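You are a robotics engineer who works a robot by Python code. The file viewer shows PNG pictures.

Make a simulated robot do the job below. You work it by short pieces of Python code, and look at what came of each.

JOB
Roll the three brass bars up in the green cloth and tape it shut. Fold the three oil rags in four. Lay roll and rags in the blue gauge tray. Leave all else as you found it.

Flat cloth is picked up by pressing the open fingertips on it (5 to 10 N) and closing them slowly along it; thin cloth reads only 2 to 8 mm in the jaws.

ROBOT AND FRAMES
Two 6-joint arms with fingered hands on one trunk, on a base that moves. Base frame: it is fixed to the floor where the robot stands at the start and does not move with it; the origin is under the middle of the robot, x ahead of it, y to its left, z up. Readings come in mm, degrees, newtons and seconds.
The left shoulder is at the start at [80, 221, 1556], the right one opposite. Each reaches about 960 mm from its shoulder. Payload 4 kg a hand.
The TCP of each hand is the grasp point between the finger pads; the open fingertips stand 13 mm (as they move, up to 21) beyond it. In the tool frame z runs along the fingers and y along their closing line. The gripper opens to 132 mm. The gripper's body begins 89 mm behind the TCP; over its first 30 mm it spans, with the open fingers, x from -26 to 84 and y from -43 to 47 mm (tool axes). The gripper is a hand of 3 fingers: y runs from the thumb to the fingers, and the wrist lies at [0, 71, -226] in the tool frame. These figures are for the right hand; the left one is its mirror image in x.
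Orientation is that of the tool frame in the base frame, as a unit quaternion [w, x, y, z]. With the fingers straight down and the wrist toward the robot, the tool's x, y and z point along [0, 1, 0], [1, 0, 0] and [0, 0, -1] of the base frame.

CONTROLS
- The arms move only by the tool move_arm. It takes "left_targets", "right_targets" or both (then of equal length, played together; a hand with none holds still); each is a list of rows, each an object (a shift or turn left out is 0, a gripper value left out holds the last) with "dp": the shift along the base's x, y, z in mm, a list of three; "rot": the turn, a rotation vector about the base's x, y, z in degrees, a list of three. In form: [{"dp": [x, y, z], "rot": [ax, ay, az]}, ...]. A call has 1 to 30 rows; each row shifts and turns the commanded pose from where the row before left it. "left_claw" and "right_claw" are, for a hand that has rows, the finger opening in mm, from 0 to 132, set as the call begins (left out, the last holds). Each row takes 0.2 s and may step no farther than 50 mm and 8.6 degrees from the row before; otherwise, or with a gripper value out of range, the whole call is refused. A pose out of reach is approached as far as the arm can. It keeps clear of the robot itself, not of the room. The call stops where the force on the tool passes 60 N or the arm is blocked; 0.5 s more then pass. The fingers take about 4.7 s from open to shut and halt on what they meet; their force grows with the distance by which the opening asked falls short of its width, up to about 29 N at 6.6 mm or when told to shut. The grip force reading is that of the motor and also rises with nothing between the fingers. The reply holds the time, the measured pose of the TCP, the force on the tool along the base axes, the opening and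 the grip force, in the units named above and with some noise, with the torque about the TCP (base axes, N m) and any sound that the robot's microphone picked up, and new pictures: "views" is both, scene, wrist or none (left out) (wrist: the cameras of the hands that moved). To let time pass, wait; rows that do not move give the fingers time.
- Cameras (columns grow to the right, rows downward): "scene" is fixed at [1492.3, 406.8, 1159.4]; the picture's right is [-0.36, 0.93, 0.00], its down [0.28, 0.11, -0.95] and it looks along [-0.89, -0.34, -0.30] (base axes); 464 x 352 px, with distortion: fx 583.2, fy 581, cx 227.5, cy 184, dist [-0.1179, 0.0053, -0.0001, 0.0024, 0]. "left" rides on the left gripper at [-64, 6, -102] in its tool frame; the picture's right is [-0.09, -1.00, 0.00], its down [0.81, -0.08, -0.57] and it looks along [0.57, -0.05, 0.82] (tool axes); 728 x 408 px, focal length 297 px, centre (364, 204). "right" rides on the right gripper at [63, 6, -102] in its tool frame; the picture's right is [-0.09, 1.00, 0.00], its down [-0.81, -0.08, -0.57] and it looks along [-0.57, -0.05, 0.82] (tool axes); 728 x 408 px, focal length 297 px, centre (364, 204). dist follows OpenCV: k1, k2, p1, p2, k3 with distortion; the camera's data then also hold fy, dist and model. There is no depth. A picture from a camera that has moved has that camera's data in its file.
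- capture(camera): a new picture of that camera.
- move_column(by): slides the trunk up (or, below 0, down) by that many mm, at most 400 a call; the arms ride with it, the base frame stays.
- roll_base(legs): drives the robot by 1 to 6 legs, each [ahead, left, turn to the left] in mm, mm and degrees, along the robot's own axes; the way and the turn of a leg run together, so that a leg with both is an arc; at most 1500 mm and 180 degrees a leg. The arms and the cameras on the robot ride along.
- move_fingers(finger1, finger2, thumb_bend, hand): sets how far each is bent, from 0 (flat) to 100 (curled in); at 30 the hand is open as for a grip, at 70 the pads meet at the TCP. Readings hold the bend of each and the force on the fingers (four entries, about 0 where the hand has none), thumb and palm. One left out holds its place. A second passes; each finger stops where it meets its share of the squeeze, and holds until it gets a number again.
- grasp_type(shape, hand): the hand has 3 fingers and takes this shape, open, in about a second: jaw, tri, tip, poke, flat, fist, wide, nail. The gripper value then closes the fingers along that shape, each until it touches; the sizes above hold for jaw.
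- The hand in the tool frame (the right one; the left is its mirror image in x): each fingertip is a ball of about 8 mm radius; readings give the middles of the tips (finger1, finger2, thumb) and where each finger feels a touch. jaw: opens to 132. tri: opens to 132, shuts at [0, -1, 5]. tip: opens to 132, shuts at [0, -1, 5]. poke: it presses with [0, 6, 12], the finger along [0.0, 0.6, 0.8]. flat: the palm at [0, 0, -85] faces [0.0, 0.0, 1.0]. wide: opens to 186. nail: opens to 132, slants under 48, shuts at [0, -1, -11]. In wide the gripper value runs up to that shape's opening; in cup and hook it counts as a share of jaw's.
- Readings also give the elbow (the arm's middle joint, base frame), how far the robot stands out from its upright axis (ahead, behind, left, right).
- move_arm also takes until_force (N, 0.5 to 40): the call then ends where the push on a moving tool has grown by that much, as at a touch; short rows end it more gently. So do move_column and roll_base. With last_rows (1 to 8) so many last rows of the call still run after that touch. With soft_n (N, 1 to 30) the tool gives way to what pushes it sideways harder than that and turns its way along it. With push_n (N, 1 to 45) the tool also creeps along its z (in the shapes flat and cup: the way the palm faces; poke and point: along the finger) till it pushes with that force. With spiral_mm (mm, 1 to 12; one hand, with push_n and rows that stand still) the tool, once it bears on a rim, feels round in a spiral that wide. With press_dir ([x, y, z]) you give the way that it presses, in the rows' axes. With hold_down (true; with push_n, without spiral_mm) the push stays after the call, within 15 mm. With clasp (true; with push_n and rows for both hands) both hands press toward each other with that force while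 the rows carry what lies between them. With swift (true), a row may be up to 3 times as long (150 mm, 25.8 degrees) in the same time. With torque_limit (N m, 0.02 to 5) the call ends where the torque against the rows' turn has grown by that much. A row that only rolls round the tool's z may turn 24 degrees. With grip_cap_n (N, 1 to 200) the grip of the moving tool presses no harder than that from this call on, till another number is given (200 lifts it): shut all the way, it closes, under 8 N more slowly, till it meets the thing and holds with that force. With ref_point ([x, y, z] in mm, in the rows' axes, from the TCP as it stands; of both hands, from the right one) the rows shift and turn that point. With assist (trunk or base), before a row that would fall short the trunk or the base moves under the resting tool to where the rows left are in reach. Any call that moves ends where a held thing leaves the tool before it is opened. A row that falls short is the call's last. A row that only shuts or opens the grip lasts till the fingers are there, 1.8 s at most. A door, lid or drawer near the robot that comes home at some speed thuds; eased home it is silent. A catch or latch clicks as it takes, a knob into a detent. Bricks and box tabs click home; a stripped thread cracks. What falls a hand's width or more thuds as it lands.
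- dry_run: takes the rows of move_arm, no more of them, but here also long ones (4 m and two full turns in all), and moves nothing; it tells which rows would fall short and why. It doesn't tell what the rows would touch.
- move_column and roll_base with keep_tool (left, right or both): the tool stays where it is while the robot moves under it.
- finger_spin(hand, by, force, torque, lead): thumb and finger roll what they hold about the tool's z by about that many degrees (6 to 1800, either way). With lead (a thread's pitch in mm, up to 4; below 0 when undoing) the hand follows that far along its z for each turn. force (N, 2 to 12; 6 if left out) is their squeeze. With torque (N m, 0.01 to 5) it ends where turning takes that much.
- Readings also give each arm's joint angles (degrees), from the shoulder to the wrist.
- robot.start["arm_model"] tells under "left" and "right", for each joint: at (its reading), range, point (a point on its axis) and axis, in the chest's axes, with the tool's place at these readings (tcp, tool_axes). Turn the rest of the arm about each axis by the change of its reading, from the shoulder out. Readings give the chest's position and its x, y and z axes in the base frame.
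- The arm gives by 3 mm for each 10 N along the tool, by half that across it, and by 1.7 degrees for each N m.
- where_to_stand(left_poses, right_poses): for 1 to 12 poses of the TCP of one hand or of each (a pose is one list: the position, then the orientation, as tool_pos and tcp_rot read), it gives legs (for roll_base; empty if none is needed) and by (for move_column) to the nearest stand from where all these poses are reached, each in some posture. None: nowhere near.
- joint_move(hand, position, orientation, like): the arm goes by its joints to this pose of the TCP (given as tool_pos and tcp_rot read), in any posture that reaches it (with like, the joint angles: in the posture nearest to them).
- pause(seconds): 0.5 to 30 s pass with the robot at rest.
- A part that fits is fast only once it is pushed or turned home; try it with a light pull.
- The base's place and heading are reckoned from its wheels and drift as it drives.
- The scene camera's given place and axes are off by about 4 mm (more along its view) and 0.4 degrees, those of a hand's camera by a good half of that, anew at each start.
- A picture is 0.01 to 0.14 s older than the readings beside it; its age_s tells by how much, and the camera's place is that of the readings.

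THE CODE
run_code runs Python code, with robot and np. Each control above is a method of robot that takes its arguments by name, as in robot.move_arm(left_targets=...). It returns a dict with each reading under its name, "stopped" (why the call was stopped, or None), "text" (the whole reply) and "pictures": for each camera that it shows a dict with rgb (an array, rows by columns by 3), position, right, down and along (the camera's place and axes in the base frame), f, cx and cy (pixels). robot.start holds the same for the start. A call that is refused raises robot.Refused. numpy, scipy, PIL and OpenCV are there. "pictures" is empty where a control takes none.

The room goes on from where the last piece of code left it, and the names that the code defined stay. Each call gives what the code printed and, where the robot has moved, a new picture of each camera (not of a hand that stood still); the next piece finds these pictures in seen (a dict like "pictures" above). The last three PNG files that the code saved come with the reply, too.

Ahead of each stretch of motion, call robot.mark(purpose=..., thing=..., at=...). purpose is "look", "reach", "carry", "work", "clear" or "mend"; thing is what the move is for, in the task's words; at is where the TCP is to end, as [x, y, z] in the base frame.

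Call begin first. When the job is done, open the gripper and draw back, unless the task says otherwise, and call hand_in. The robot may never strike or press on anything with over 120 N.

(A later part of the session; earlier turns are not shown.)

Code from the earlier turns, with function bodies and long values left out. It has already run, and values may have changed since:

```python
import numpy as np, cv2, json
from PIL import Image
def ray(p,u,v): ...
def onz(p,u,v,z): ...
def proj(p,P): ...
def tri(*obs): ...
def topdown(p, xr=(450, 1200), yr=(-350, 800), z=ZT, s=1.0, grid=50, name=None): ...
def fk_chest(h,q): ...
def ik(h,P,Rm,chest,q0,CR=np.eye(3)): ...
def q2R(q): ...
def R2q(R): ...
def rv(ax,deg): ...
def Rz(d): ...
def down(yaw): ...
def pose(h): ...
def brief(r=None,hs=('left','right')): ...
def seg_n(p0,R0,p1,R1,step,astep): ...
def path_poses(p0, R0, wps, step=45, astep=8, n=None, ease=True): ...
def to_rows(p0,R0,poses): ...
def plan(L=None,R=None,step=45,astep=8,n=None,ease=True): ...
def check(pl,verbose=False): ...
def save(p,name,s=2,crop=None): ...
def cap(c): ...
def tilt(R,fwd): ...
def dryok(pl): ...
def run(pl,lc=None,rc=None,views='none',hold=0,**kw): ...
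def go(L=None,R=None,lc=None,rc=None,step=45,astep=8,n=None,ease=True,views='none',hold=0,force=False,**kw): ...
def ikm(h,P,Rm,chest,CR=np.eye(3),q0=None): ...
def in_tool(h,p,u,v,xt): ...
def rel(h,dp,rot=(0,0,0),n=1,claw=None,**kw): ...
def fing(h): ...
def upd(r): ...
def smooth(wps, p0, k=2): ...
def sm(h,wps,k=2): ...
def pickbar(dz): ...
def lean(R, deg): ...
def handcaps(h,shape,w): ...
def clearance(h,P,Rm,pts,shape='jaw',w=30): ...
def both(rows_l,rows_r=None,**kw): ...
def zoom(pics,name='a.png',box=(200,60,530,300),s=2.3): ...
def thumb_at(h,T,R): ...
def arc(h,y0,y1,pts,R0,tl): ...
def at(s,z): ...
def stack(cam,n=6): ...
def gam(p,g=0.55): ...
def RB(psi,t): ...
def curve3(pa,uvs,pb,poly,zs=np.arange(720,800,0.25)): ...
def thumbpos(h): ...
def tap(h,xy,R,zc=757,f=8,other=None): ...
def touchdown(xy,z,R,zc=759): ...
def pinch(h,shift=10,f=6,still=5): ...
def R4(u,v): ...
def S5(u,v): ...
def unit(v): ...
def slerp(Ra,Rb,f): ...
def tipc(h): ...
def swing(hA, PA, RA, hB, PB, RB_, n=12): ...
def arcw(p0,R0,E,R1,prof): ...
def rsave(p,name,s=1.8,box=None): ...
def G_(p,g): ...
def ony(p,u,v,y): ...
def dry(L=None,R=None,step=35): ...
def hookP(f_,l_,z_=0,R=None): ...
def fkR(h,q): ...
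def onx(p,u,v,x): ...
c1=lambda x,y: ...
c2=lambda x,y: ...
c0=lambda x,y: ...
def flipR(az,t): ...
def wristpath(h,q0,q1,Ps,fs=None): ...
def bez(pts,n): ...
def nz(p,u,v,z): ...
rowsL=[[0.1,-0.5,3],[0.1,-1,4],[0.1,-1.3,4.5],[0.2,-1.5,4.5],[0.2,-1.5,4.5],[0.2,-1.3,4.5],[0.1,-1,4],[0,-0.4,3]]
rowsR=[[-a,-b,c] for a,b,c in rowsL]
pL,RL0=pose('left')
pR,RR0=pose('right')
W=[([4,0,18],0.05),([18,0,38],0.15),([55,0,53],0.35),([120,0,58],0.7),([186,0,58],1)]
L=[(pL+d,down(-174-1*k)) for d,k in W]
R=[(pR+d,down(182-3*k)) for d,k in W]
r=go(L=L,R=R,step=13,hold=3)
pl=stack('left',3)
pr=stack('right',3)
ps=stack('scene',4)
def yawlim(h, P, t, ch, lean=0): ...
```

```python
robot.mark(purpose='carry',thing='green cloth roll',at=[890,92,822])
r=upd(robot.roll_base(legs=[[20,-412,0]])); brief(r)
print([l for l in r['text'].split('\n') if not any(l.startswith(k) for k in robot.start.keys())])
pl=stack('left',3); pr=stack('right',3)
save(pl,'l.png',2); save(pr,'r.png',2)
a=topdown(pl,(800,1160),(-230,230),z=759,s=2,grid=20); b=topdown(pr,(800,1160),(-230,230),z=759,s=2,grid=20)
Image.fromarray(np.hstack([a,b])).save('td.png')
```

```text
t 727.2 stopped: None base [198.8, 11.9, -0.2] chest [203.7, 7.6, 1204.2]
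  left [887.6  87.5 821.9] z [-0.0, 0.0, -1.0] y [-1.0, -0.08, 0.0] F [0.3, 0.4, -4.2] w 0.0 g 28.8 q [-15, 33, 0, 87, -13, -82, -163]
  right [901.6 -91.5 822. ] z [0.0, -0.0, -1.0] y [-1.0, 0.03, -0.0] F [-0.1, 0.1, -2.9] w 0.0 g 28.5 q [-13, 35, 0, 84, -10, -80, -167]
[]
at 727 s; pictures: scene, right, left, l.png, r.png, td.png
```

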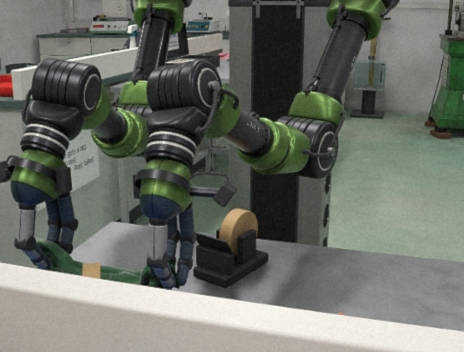

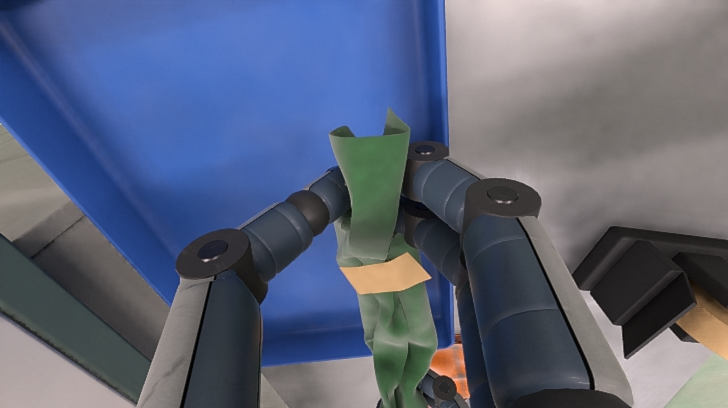

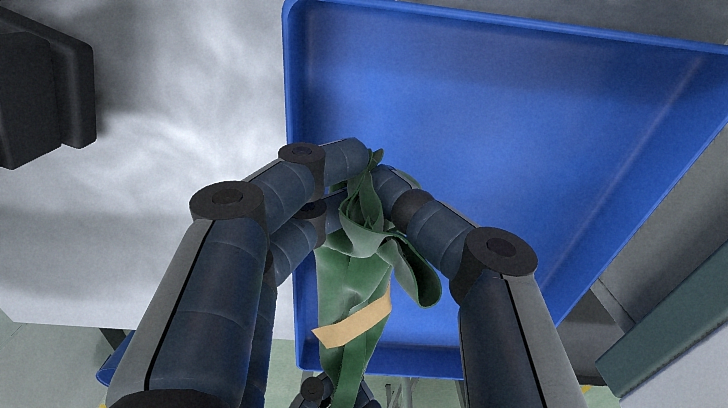

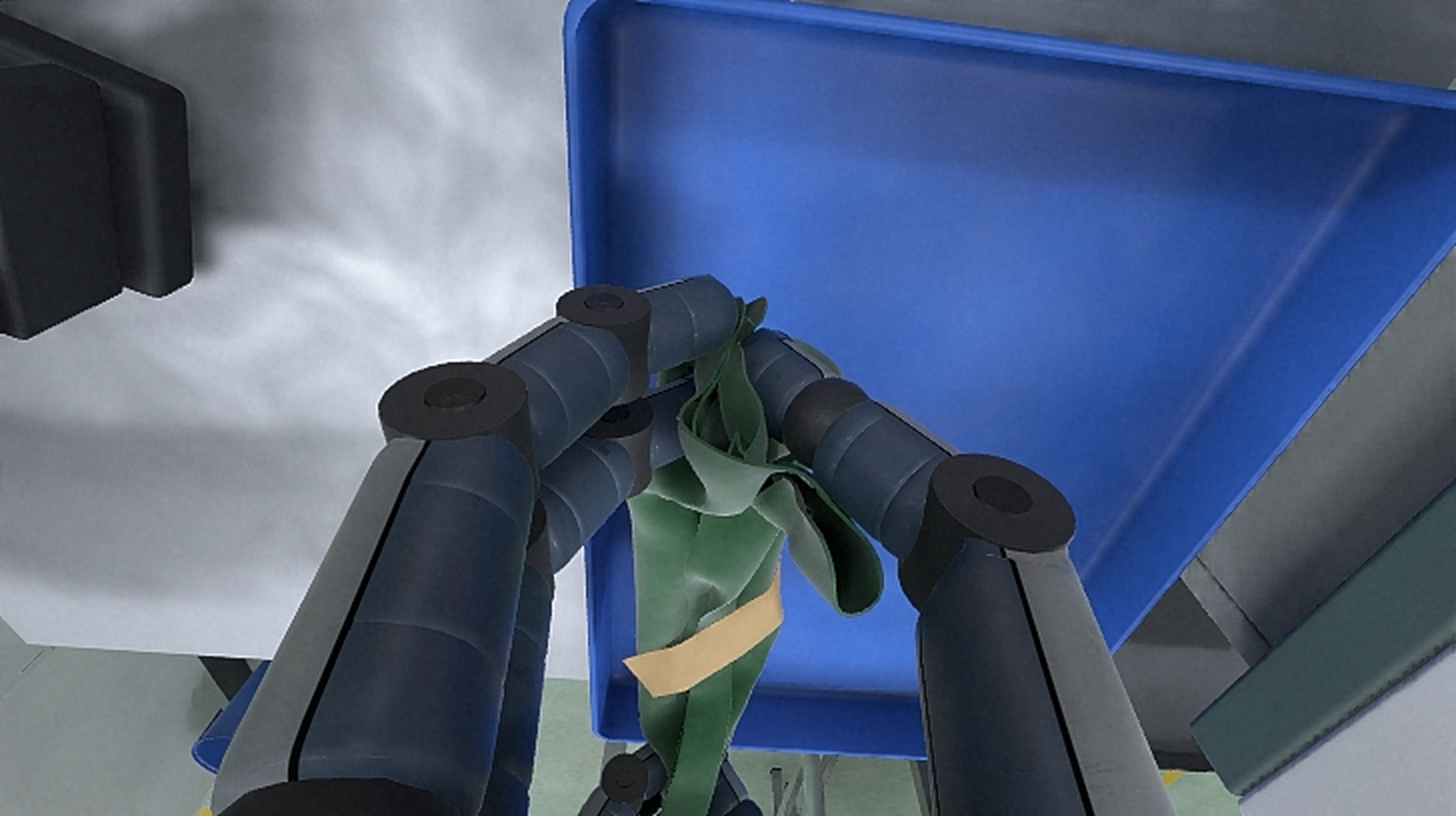

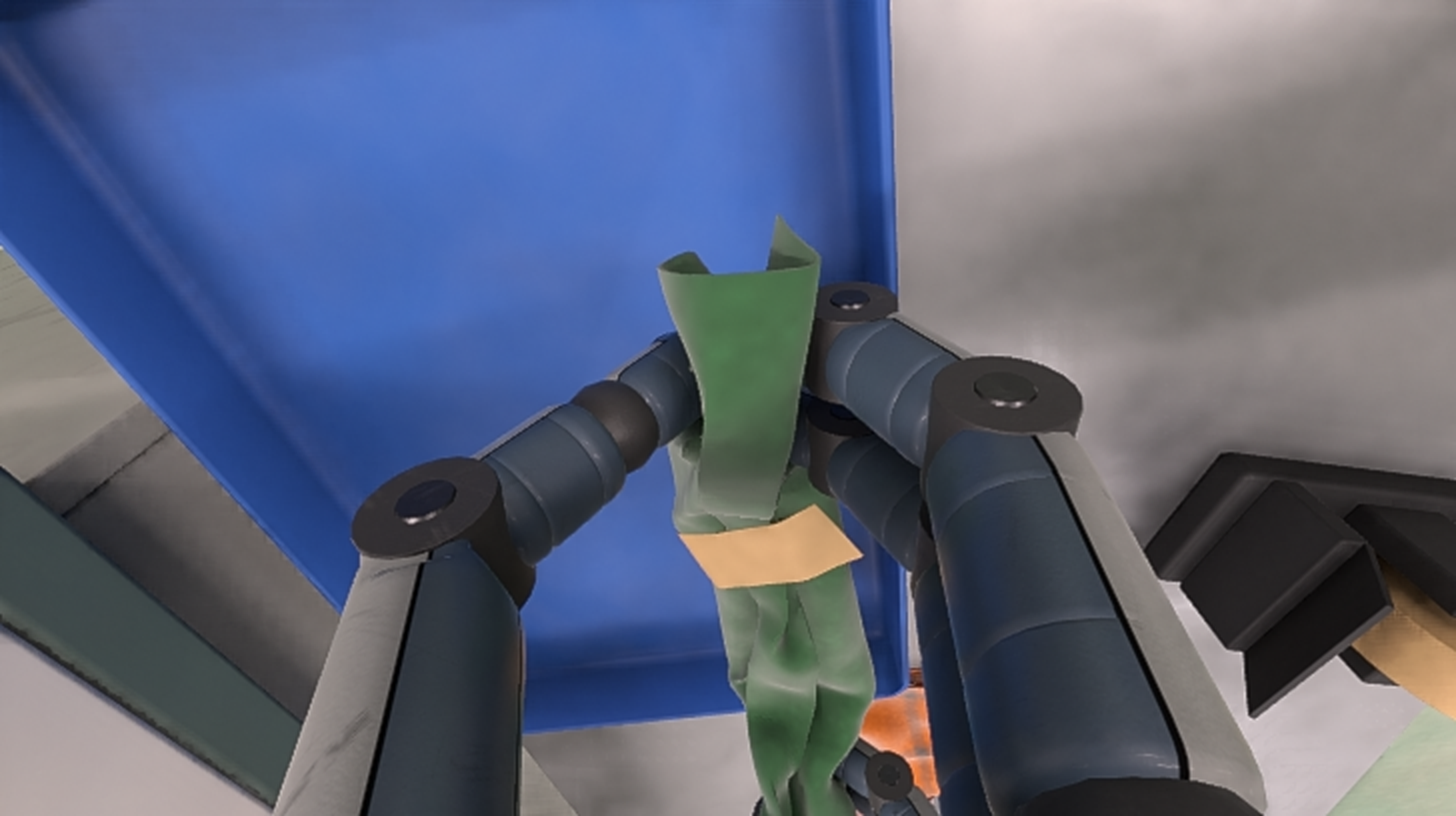

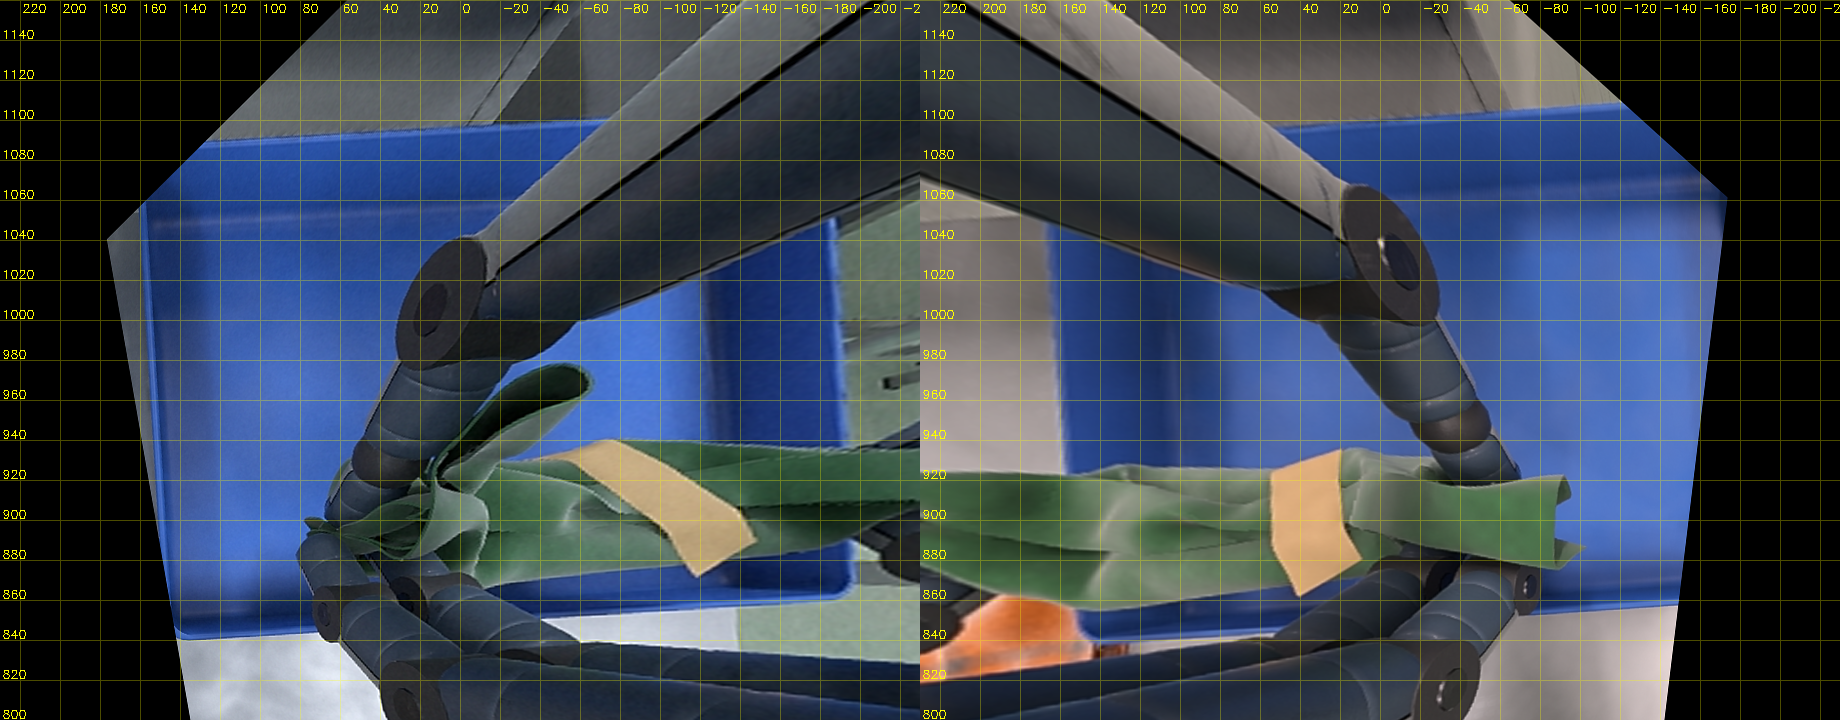

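```python
robot.mark(purpose='carry',thing='green cloth roll',at=[896,80,755])
RL=down(-175.5); RR=down(179)
L=[([894,77,800],RL),([896,74,775],RL),([896,74,766],RL),([895.7,77.5,756],RL)]
R=[([908,-102,800],RR),([909.5,-105,775],RR),([909.5,-105,766],RR),([909.8,-108.5,756],RR)]
r=go(L=L,R=R,step=6.5,hold=3); brief(r); fing('left'); fing('right')
pl=stack('left',3); pr=stack('right',3)
save(pl,'l.png',2); save(pr,'r.png',2)
```

```text
>> ['left_mean force: [-0.6, 0.04, 0.08]', 'right_mean force: [-0.54, 0.72, 0.32]']
t 730.2 stopped: None base [198.8, 12.0, -0.2] chest [202.6, 8.1, 1204.2]
  left [895.2  78.1 757.1] z [-0.0, -0.0, -1.0] y [-1.0, -0.08, 0.0] F [-0.7, 0.3, 0.0] w 0.0 g 29.2 q [-16, 32, 0, 78, -14, -72, -160]
  right [ 909.7 -108.5  757.3] z [0.0, -0.0, -1.0] y [-1.0, 0.02, -0.0] F [-0.5, 0.8, 0.6] w 0.0 g 28.8 q [-11, 32, 0, 77, -8, -70, -168]
   tips [[-12.0, 8.4, 5.9], [11.6, 7.1, 5.8], [0.1, -6.2, 4.4]] ff [0.0, 0.0, 0.0, 0.0, 0.1, 0.1] touch None T [-0.15, 0.05, -0.03]
   tips [[11.4, 5.8, 5.6], [-12.0, 5.9, 5.1], [-0.4, -9.0, 3.0]] ff [0.0, 0.1, 0.0, 0.0, 0.0, 0.0] touch None T [-0.09, 0.07, -0.01]
at 731 s; pictures: scene, right, left, l.png, r.png
```

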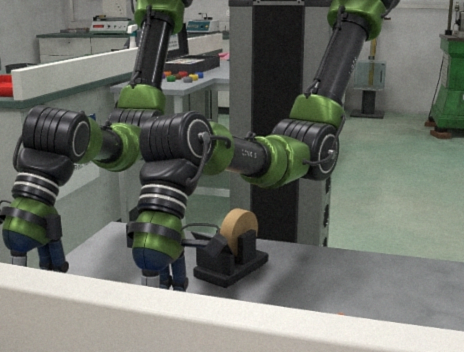

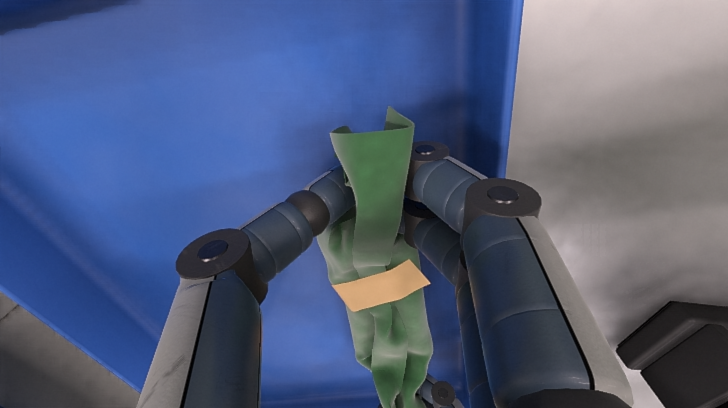

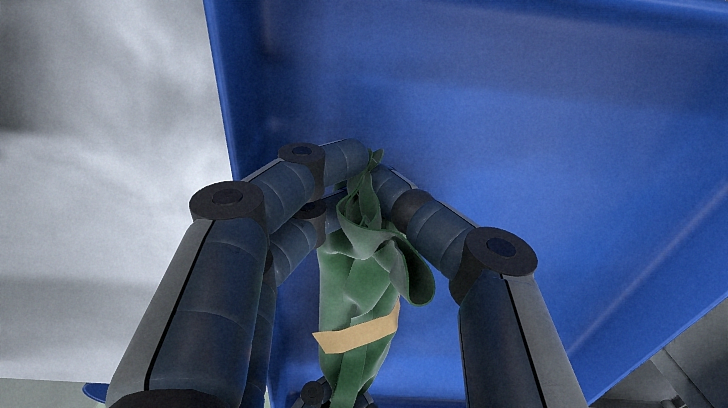

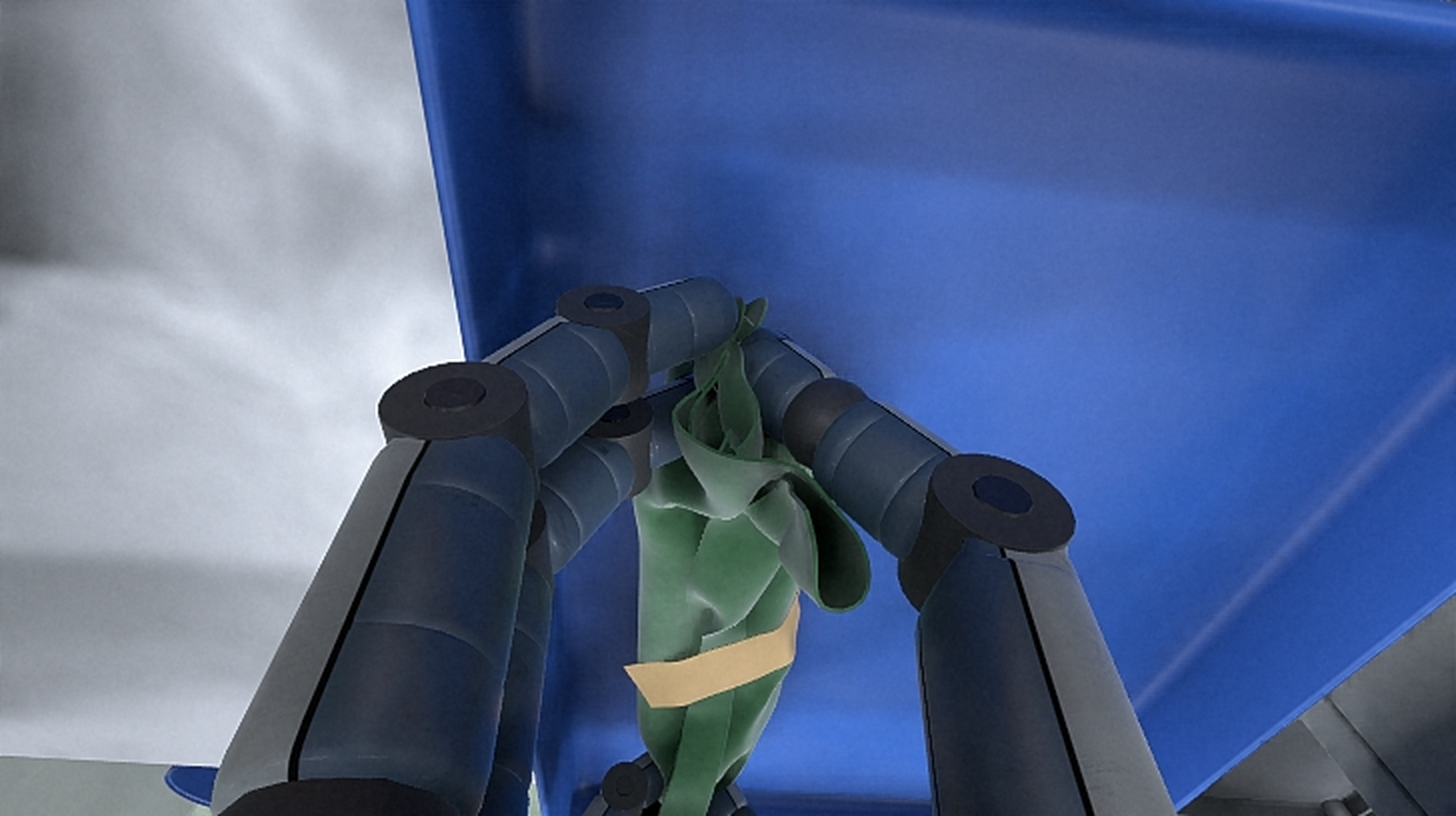

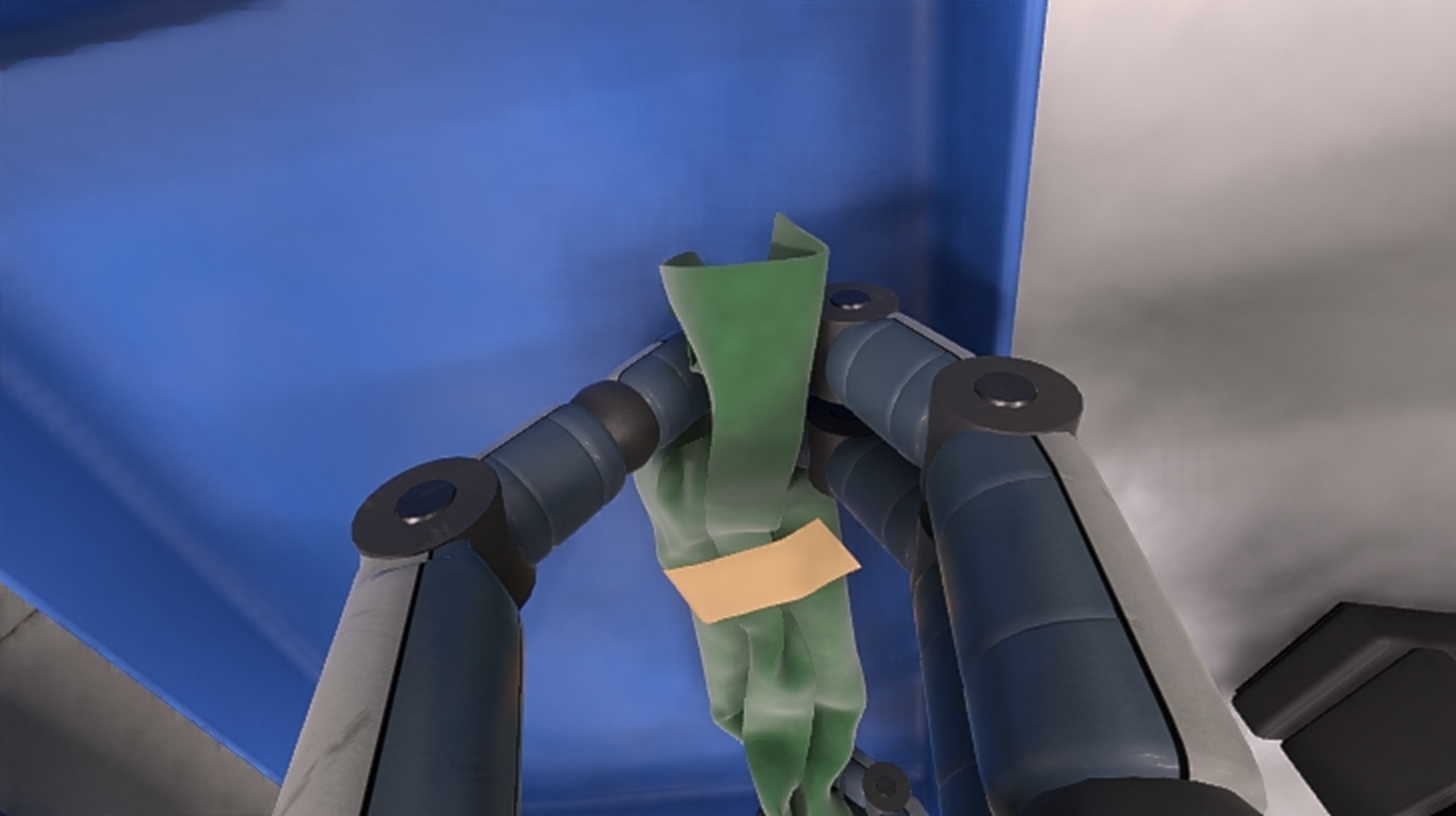

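```python
r=both([[0.7,1.6,-2.6]]*3,[[0.9,-1.6,-2.6]]*3); brief(r)
robot.mark(purpose='clear',thing='green cloth roll',at=[905,112,815])
r=both([[3,0.5,1],[3.5,0.5,1.5],[3.5,0.5,1.5],[3,0.5,2],[1,1,2]],[[3,-0.5,1],[3.5,-0.5,1.5],[3.5,-0.5,1.5],[3,-0.5,2],[1,-1,2]],left_claw=50,right_claw=50); brief(r)
pl=stack('left',2); pr=stack('right',2)
save(pl,'l.png',2); save(pr,'r.png',2)
```

```text
t 732.1 stopped: None base [198.8, 12.1, -0.2] chest [202.5, 8.2, 1204.2]
  left [897.3  82.4 749.9] z [-0.0, -0.0, -1.0] y [-1.0, -0.08, 0.0] F [-0.1, 0.7, 0.4] w 0.0 g 28.8 q [-15, 32, 0, 77, -14, -71, -160]
  right [ 912.1 -112.5  749.1] z [0.0, -0.0, -1.0] y [-1.0, 0.02, -0.0] F [-0.4, 0.6, 0.9] w 0.0 g 29.5 q [-11, 32, 0, 76, -8, -68, -168]
t 733.6 stopped: None base [198.8, 12.0, -0.2] chest [202.9, 8.0, 1204.2]
  left [911.3  85.  756. ] z [-0.0, 0.0, -1.0] y [-1.0, -0.08, 0.0] F [0.1, 0.4, -0.4] w 50.8 g 0.1 q [-15, 34, 0, 74, -13, -70, -160]
  right [ 926.5 -116.2  756.2] z [0.0, -0.0, -1.0] y [-1.0, 0.02, -0.0] F [-0.1, 0.0, 0.9] w 51.1 g 0.1 q [-10, 35, 0, 73, -8, -68, -169]
at 734 s; pictures: scene, right, left, l.png, r.png
```

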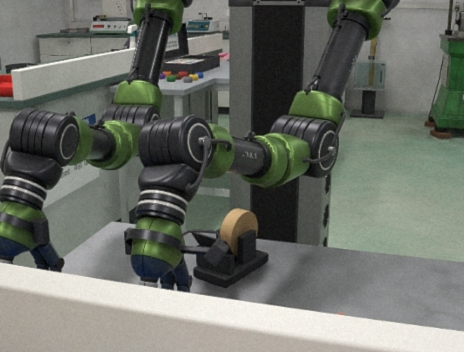

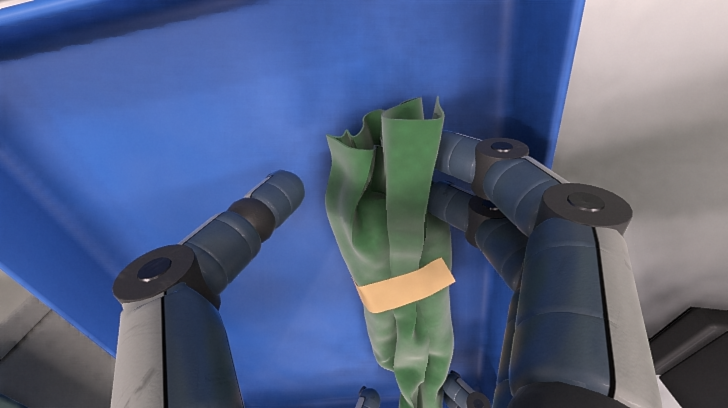

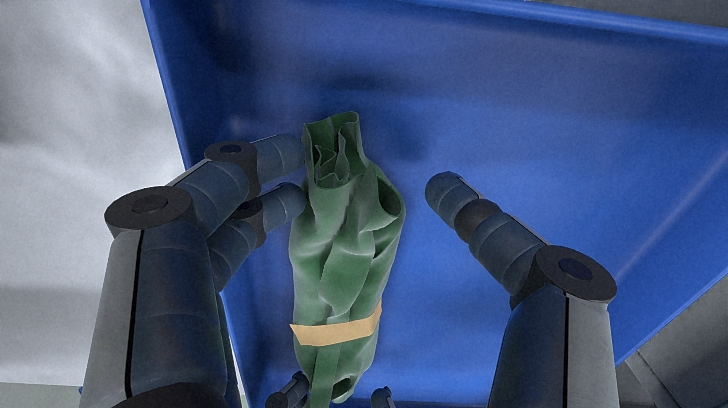

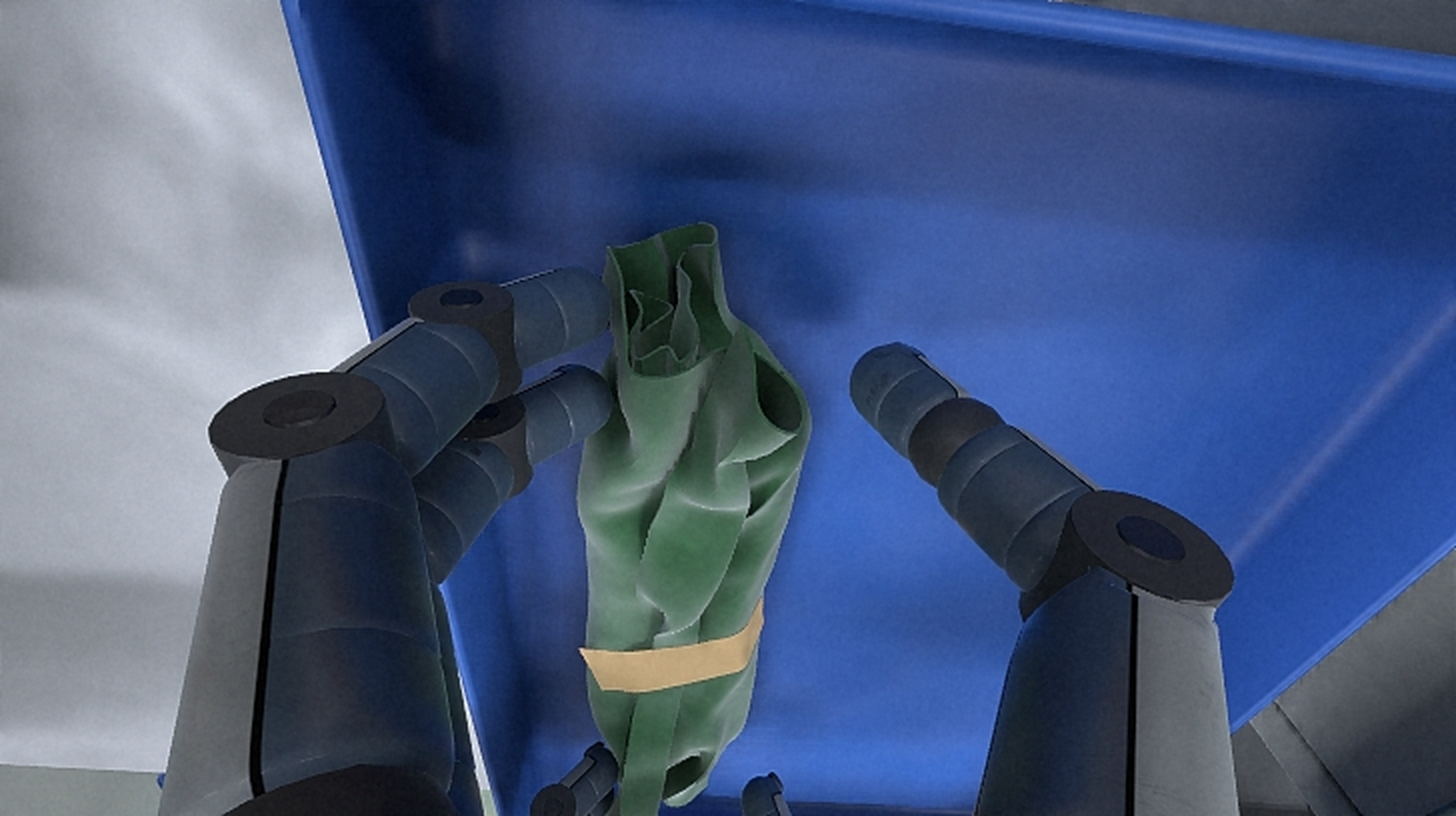

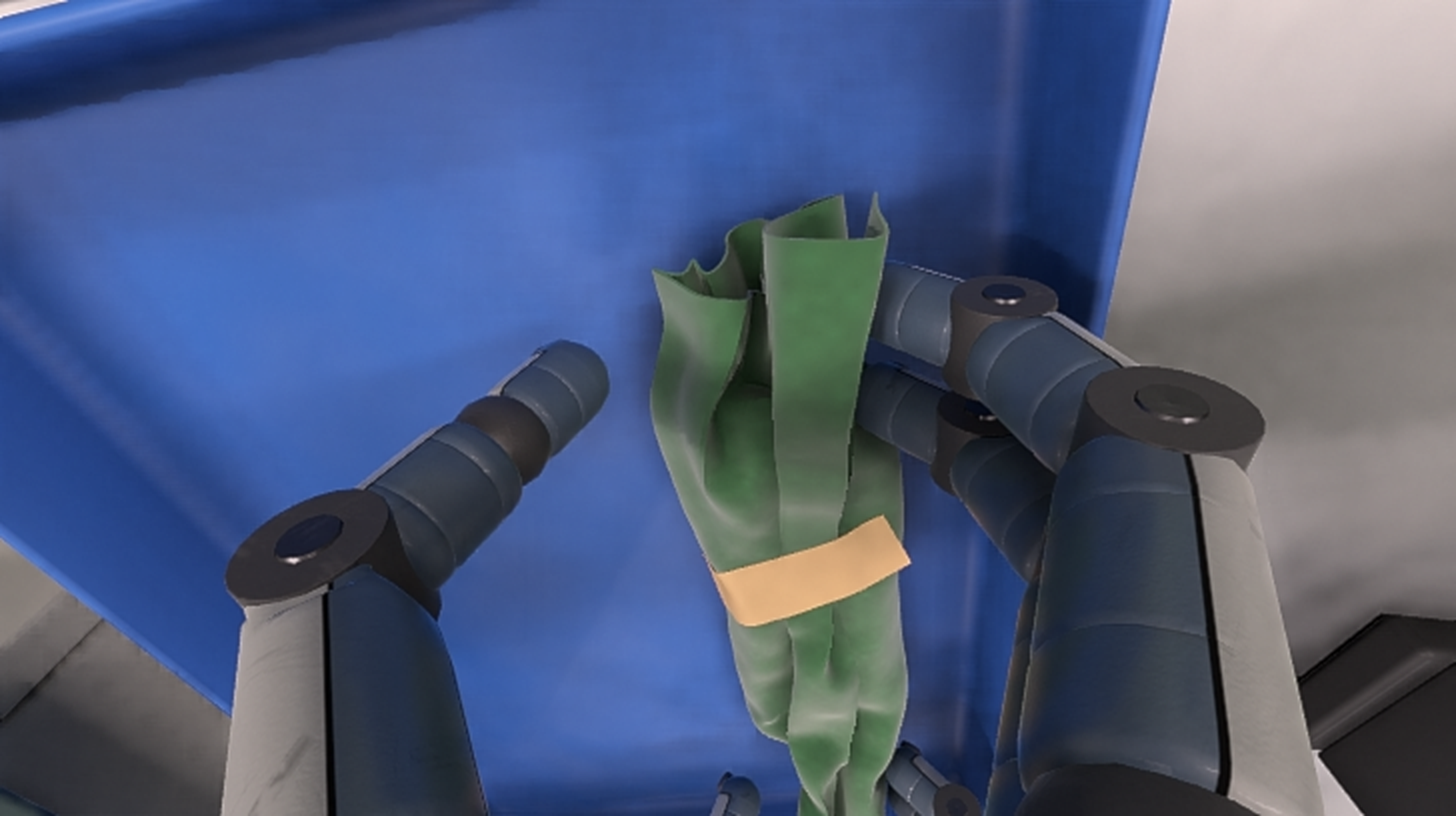

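```python
robot.mark(purpose='reach',thing='orange oil rag',at=[778,250,790])
L=[([908,89,764],down(-175.5)),([897,99,780],down(-175)),([880,130,805],down(-174)),([830,200,810],down(-170)),([785,250,795],down(-167))]
R=[([922,-119,763],down(179)),([909,-128,776],down(178)),([905,-150,800],tilt(down(176),3)),([915,-178,825],tilt(down(173),6)),([925,-190,835],tilt(down(172),8))]
r=go(L=L,R=R,lc=40,step=20,hold=2); brief(r)
pl=stack('left',4); pr=stack('right',4)
save(pl,'l.png',2); save(pr,'r.png',2)
topdown(pl,(720,940),(130,380),z=735,s=4,grid=20,name='td.png');
```

```text
>> ['left_mean force: [0.25, 0.59, -0.14]', 'right_mean force: [0.12, -0.01, 0.53]']
t 736.7 stopped: None base [198.8, 12.0, -0.2] chest [202.2, 8.4, 1204.2]
  left [785.1 250.3 795.6] z [0.0, -0.0, -1.0] y [-0.98, -0.22, -0.0] F [0.2, 0.5, -0.2] w 42.1 g 0.2 q [1, 15, 0, 111, -8, -86, -170]
  right [ 925.1 -189.7  835.5] z [0.14, -0.0, -0.99] y [-0.98, 0.14, -0.14] F [-0.1, 0.0, 0.3] w 51.1 g 0.1 q [-4, 32, 0, 89, -8, -74, -169]
at 737 s; pictures: scene, right, left, l.png, r.png, td.png
```

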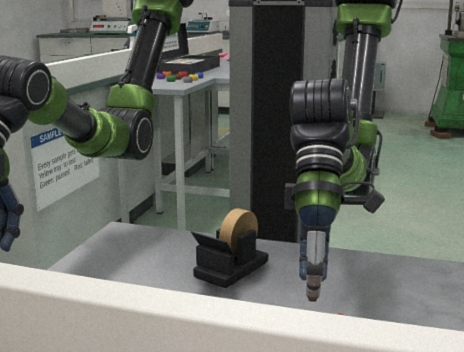

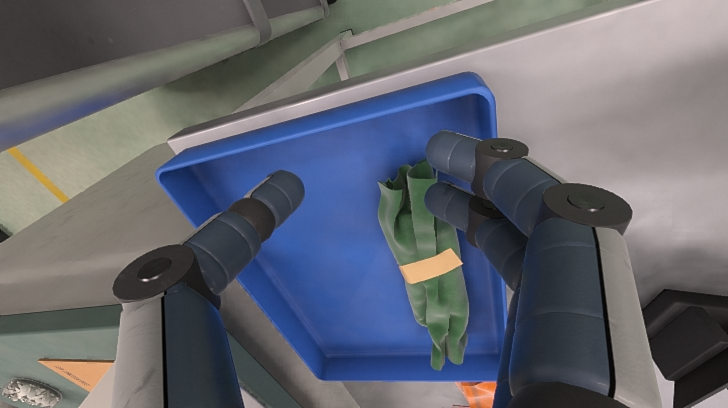

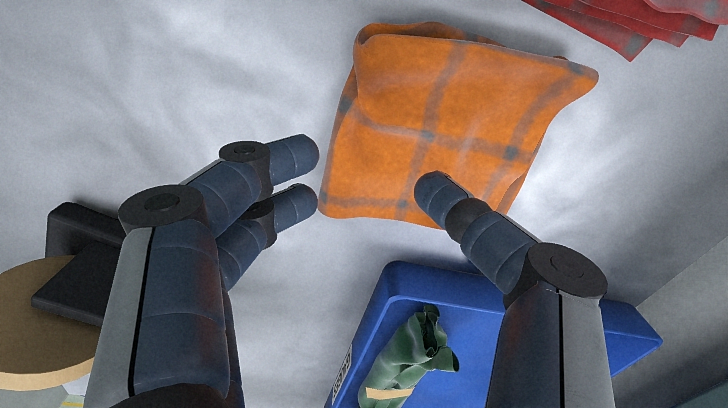

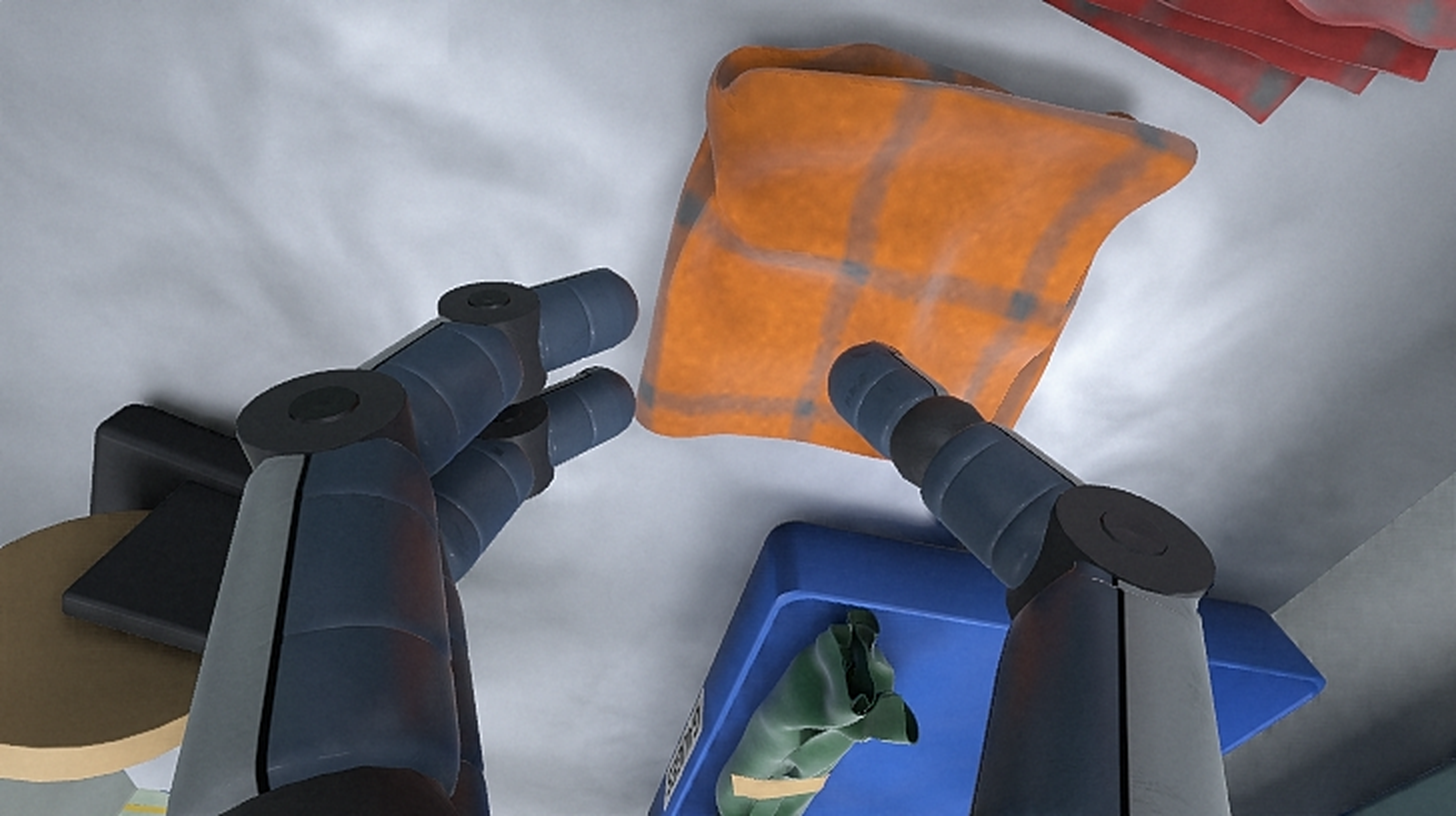

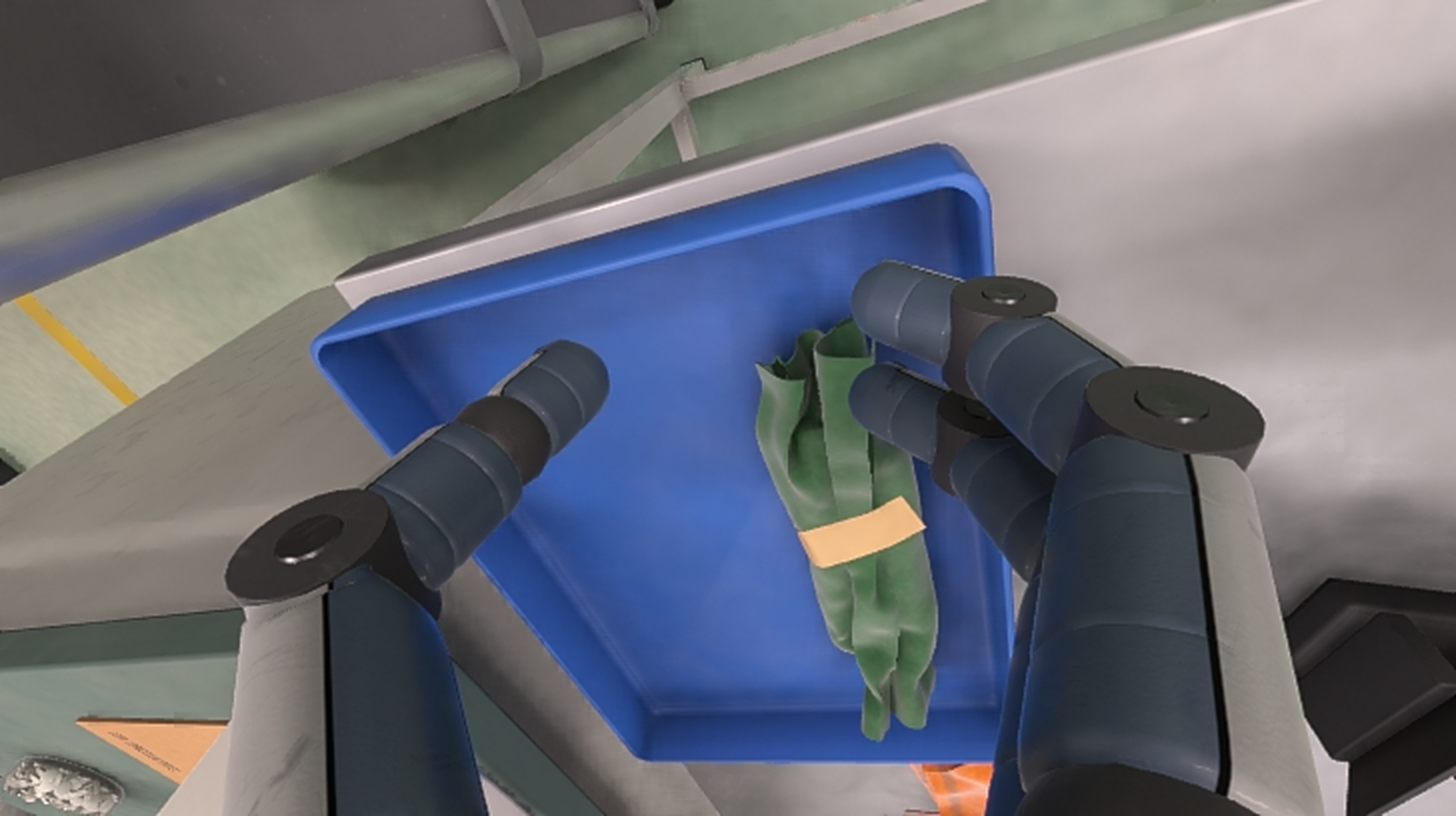

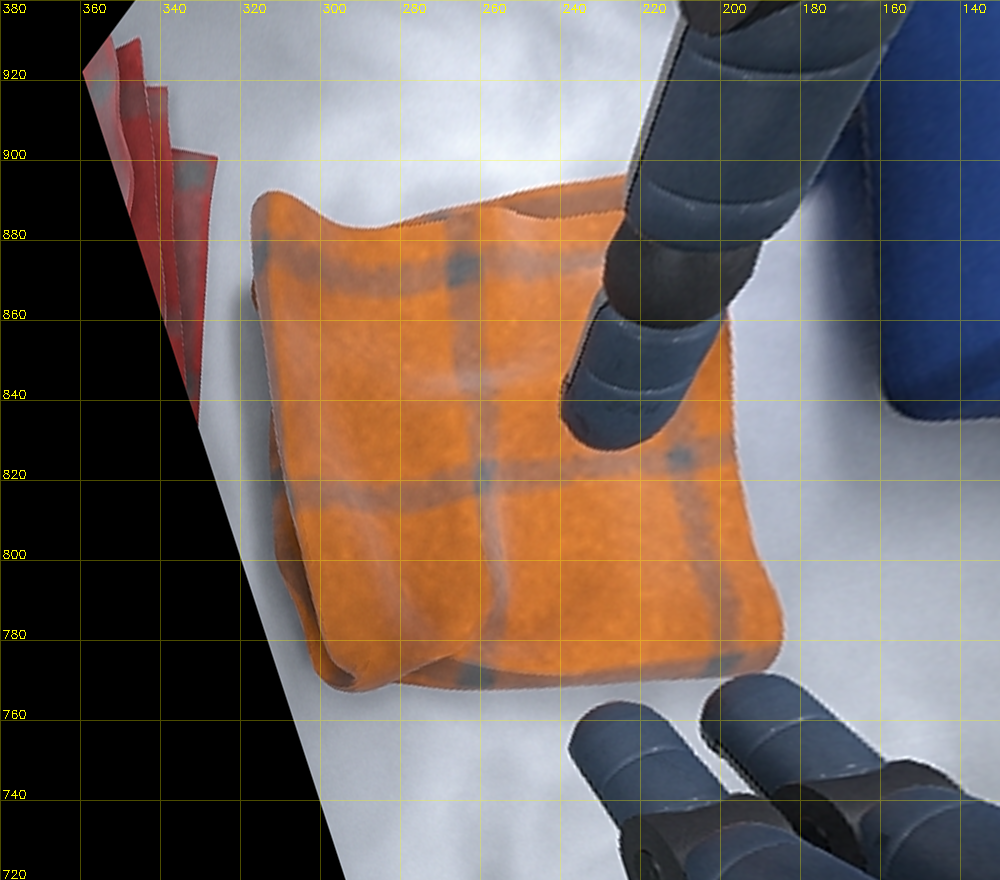

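```python
r=go(L=[([780,250,765],tilt(down(-168.5),3)),([779,250,741],tilt(down(-169.5),3))],lc=32,n=5); brief(r,['left'])
pl=stack('left',2); save(pl,'l0.png',2)
pinch('left',shift=8,f=7,still=6)
pl=stack('left',3); save(pl,'l.png',2)
```

```text
t 738.3 stopped: None base [198.8, 12.0, -0.2] chest [202.1, 8.4, 1204.2]
  left [778.8 250.4 740.2] z [0.05, 0.0, -1.0] y [-0.98, -0.19, -0.05] F [0.2, 0.7, 0.1] w 31.5 g 0.0 q [1, 9, 0, 109, -6, -75, -171]
  pressed [778.7 250.7 735.1] [-3.0, 1.0, 12.0]
t 741.9 stopped: None base [198.8, 12.1, -0.2] chest [201.5, 8.3, 1204.2]
  left [787.4 252.4 734.5] z [0.06, 0.0, -1.0] y [-0.98, -0.19, -0.05] F [-0.7, 1.1, 5.0] w 1.4 g 28.8 q [2, 10, 0, 106, -6, -73, -171]
   tips [[-12.4, 1.5, 4.1], [12.1, 2.1, 5.1], [0.1, -12.1, 2.7]] ff [0.0, 0.0, 0.1, 0.0, 0.0, 0.1] touch None T [-0.1, -0.02, -0.02]
at 742 s; pictures: scene, left, l0.png, l.png
```

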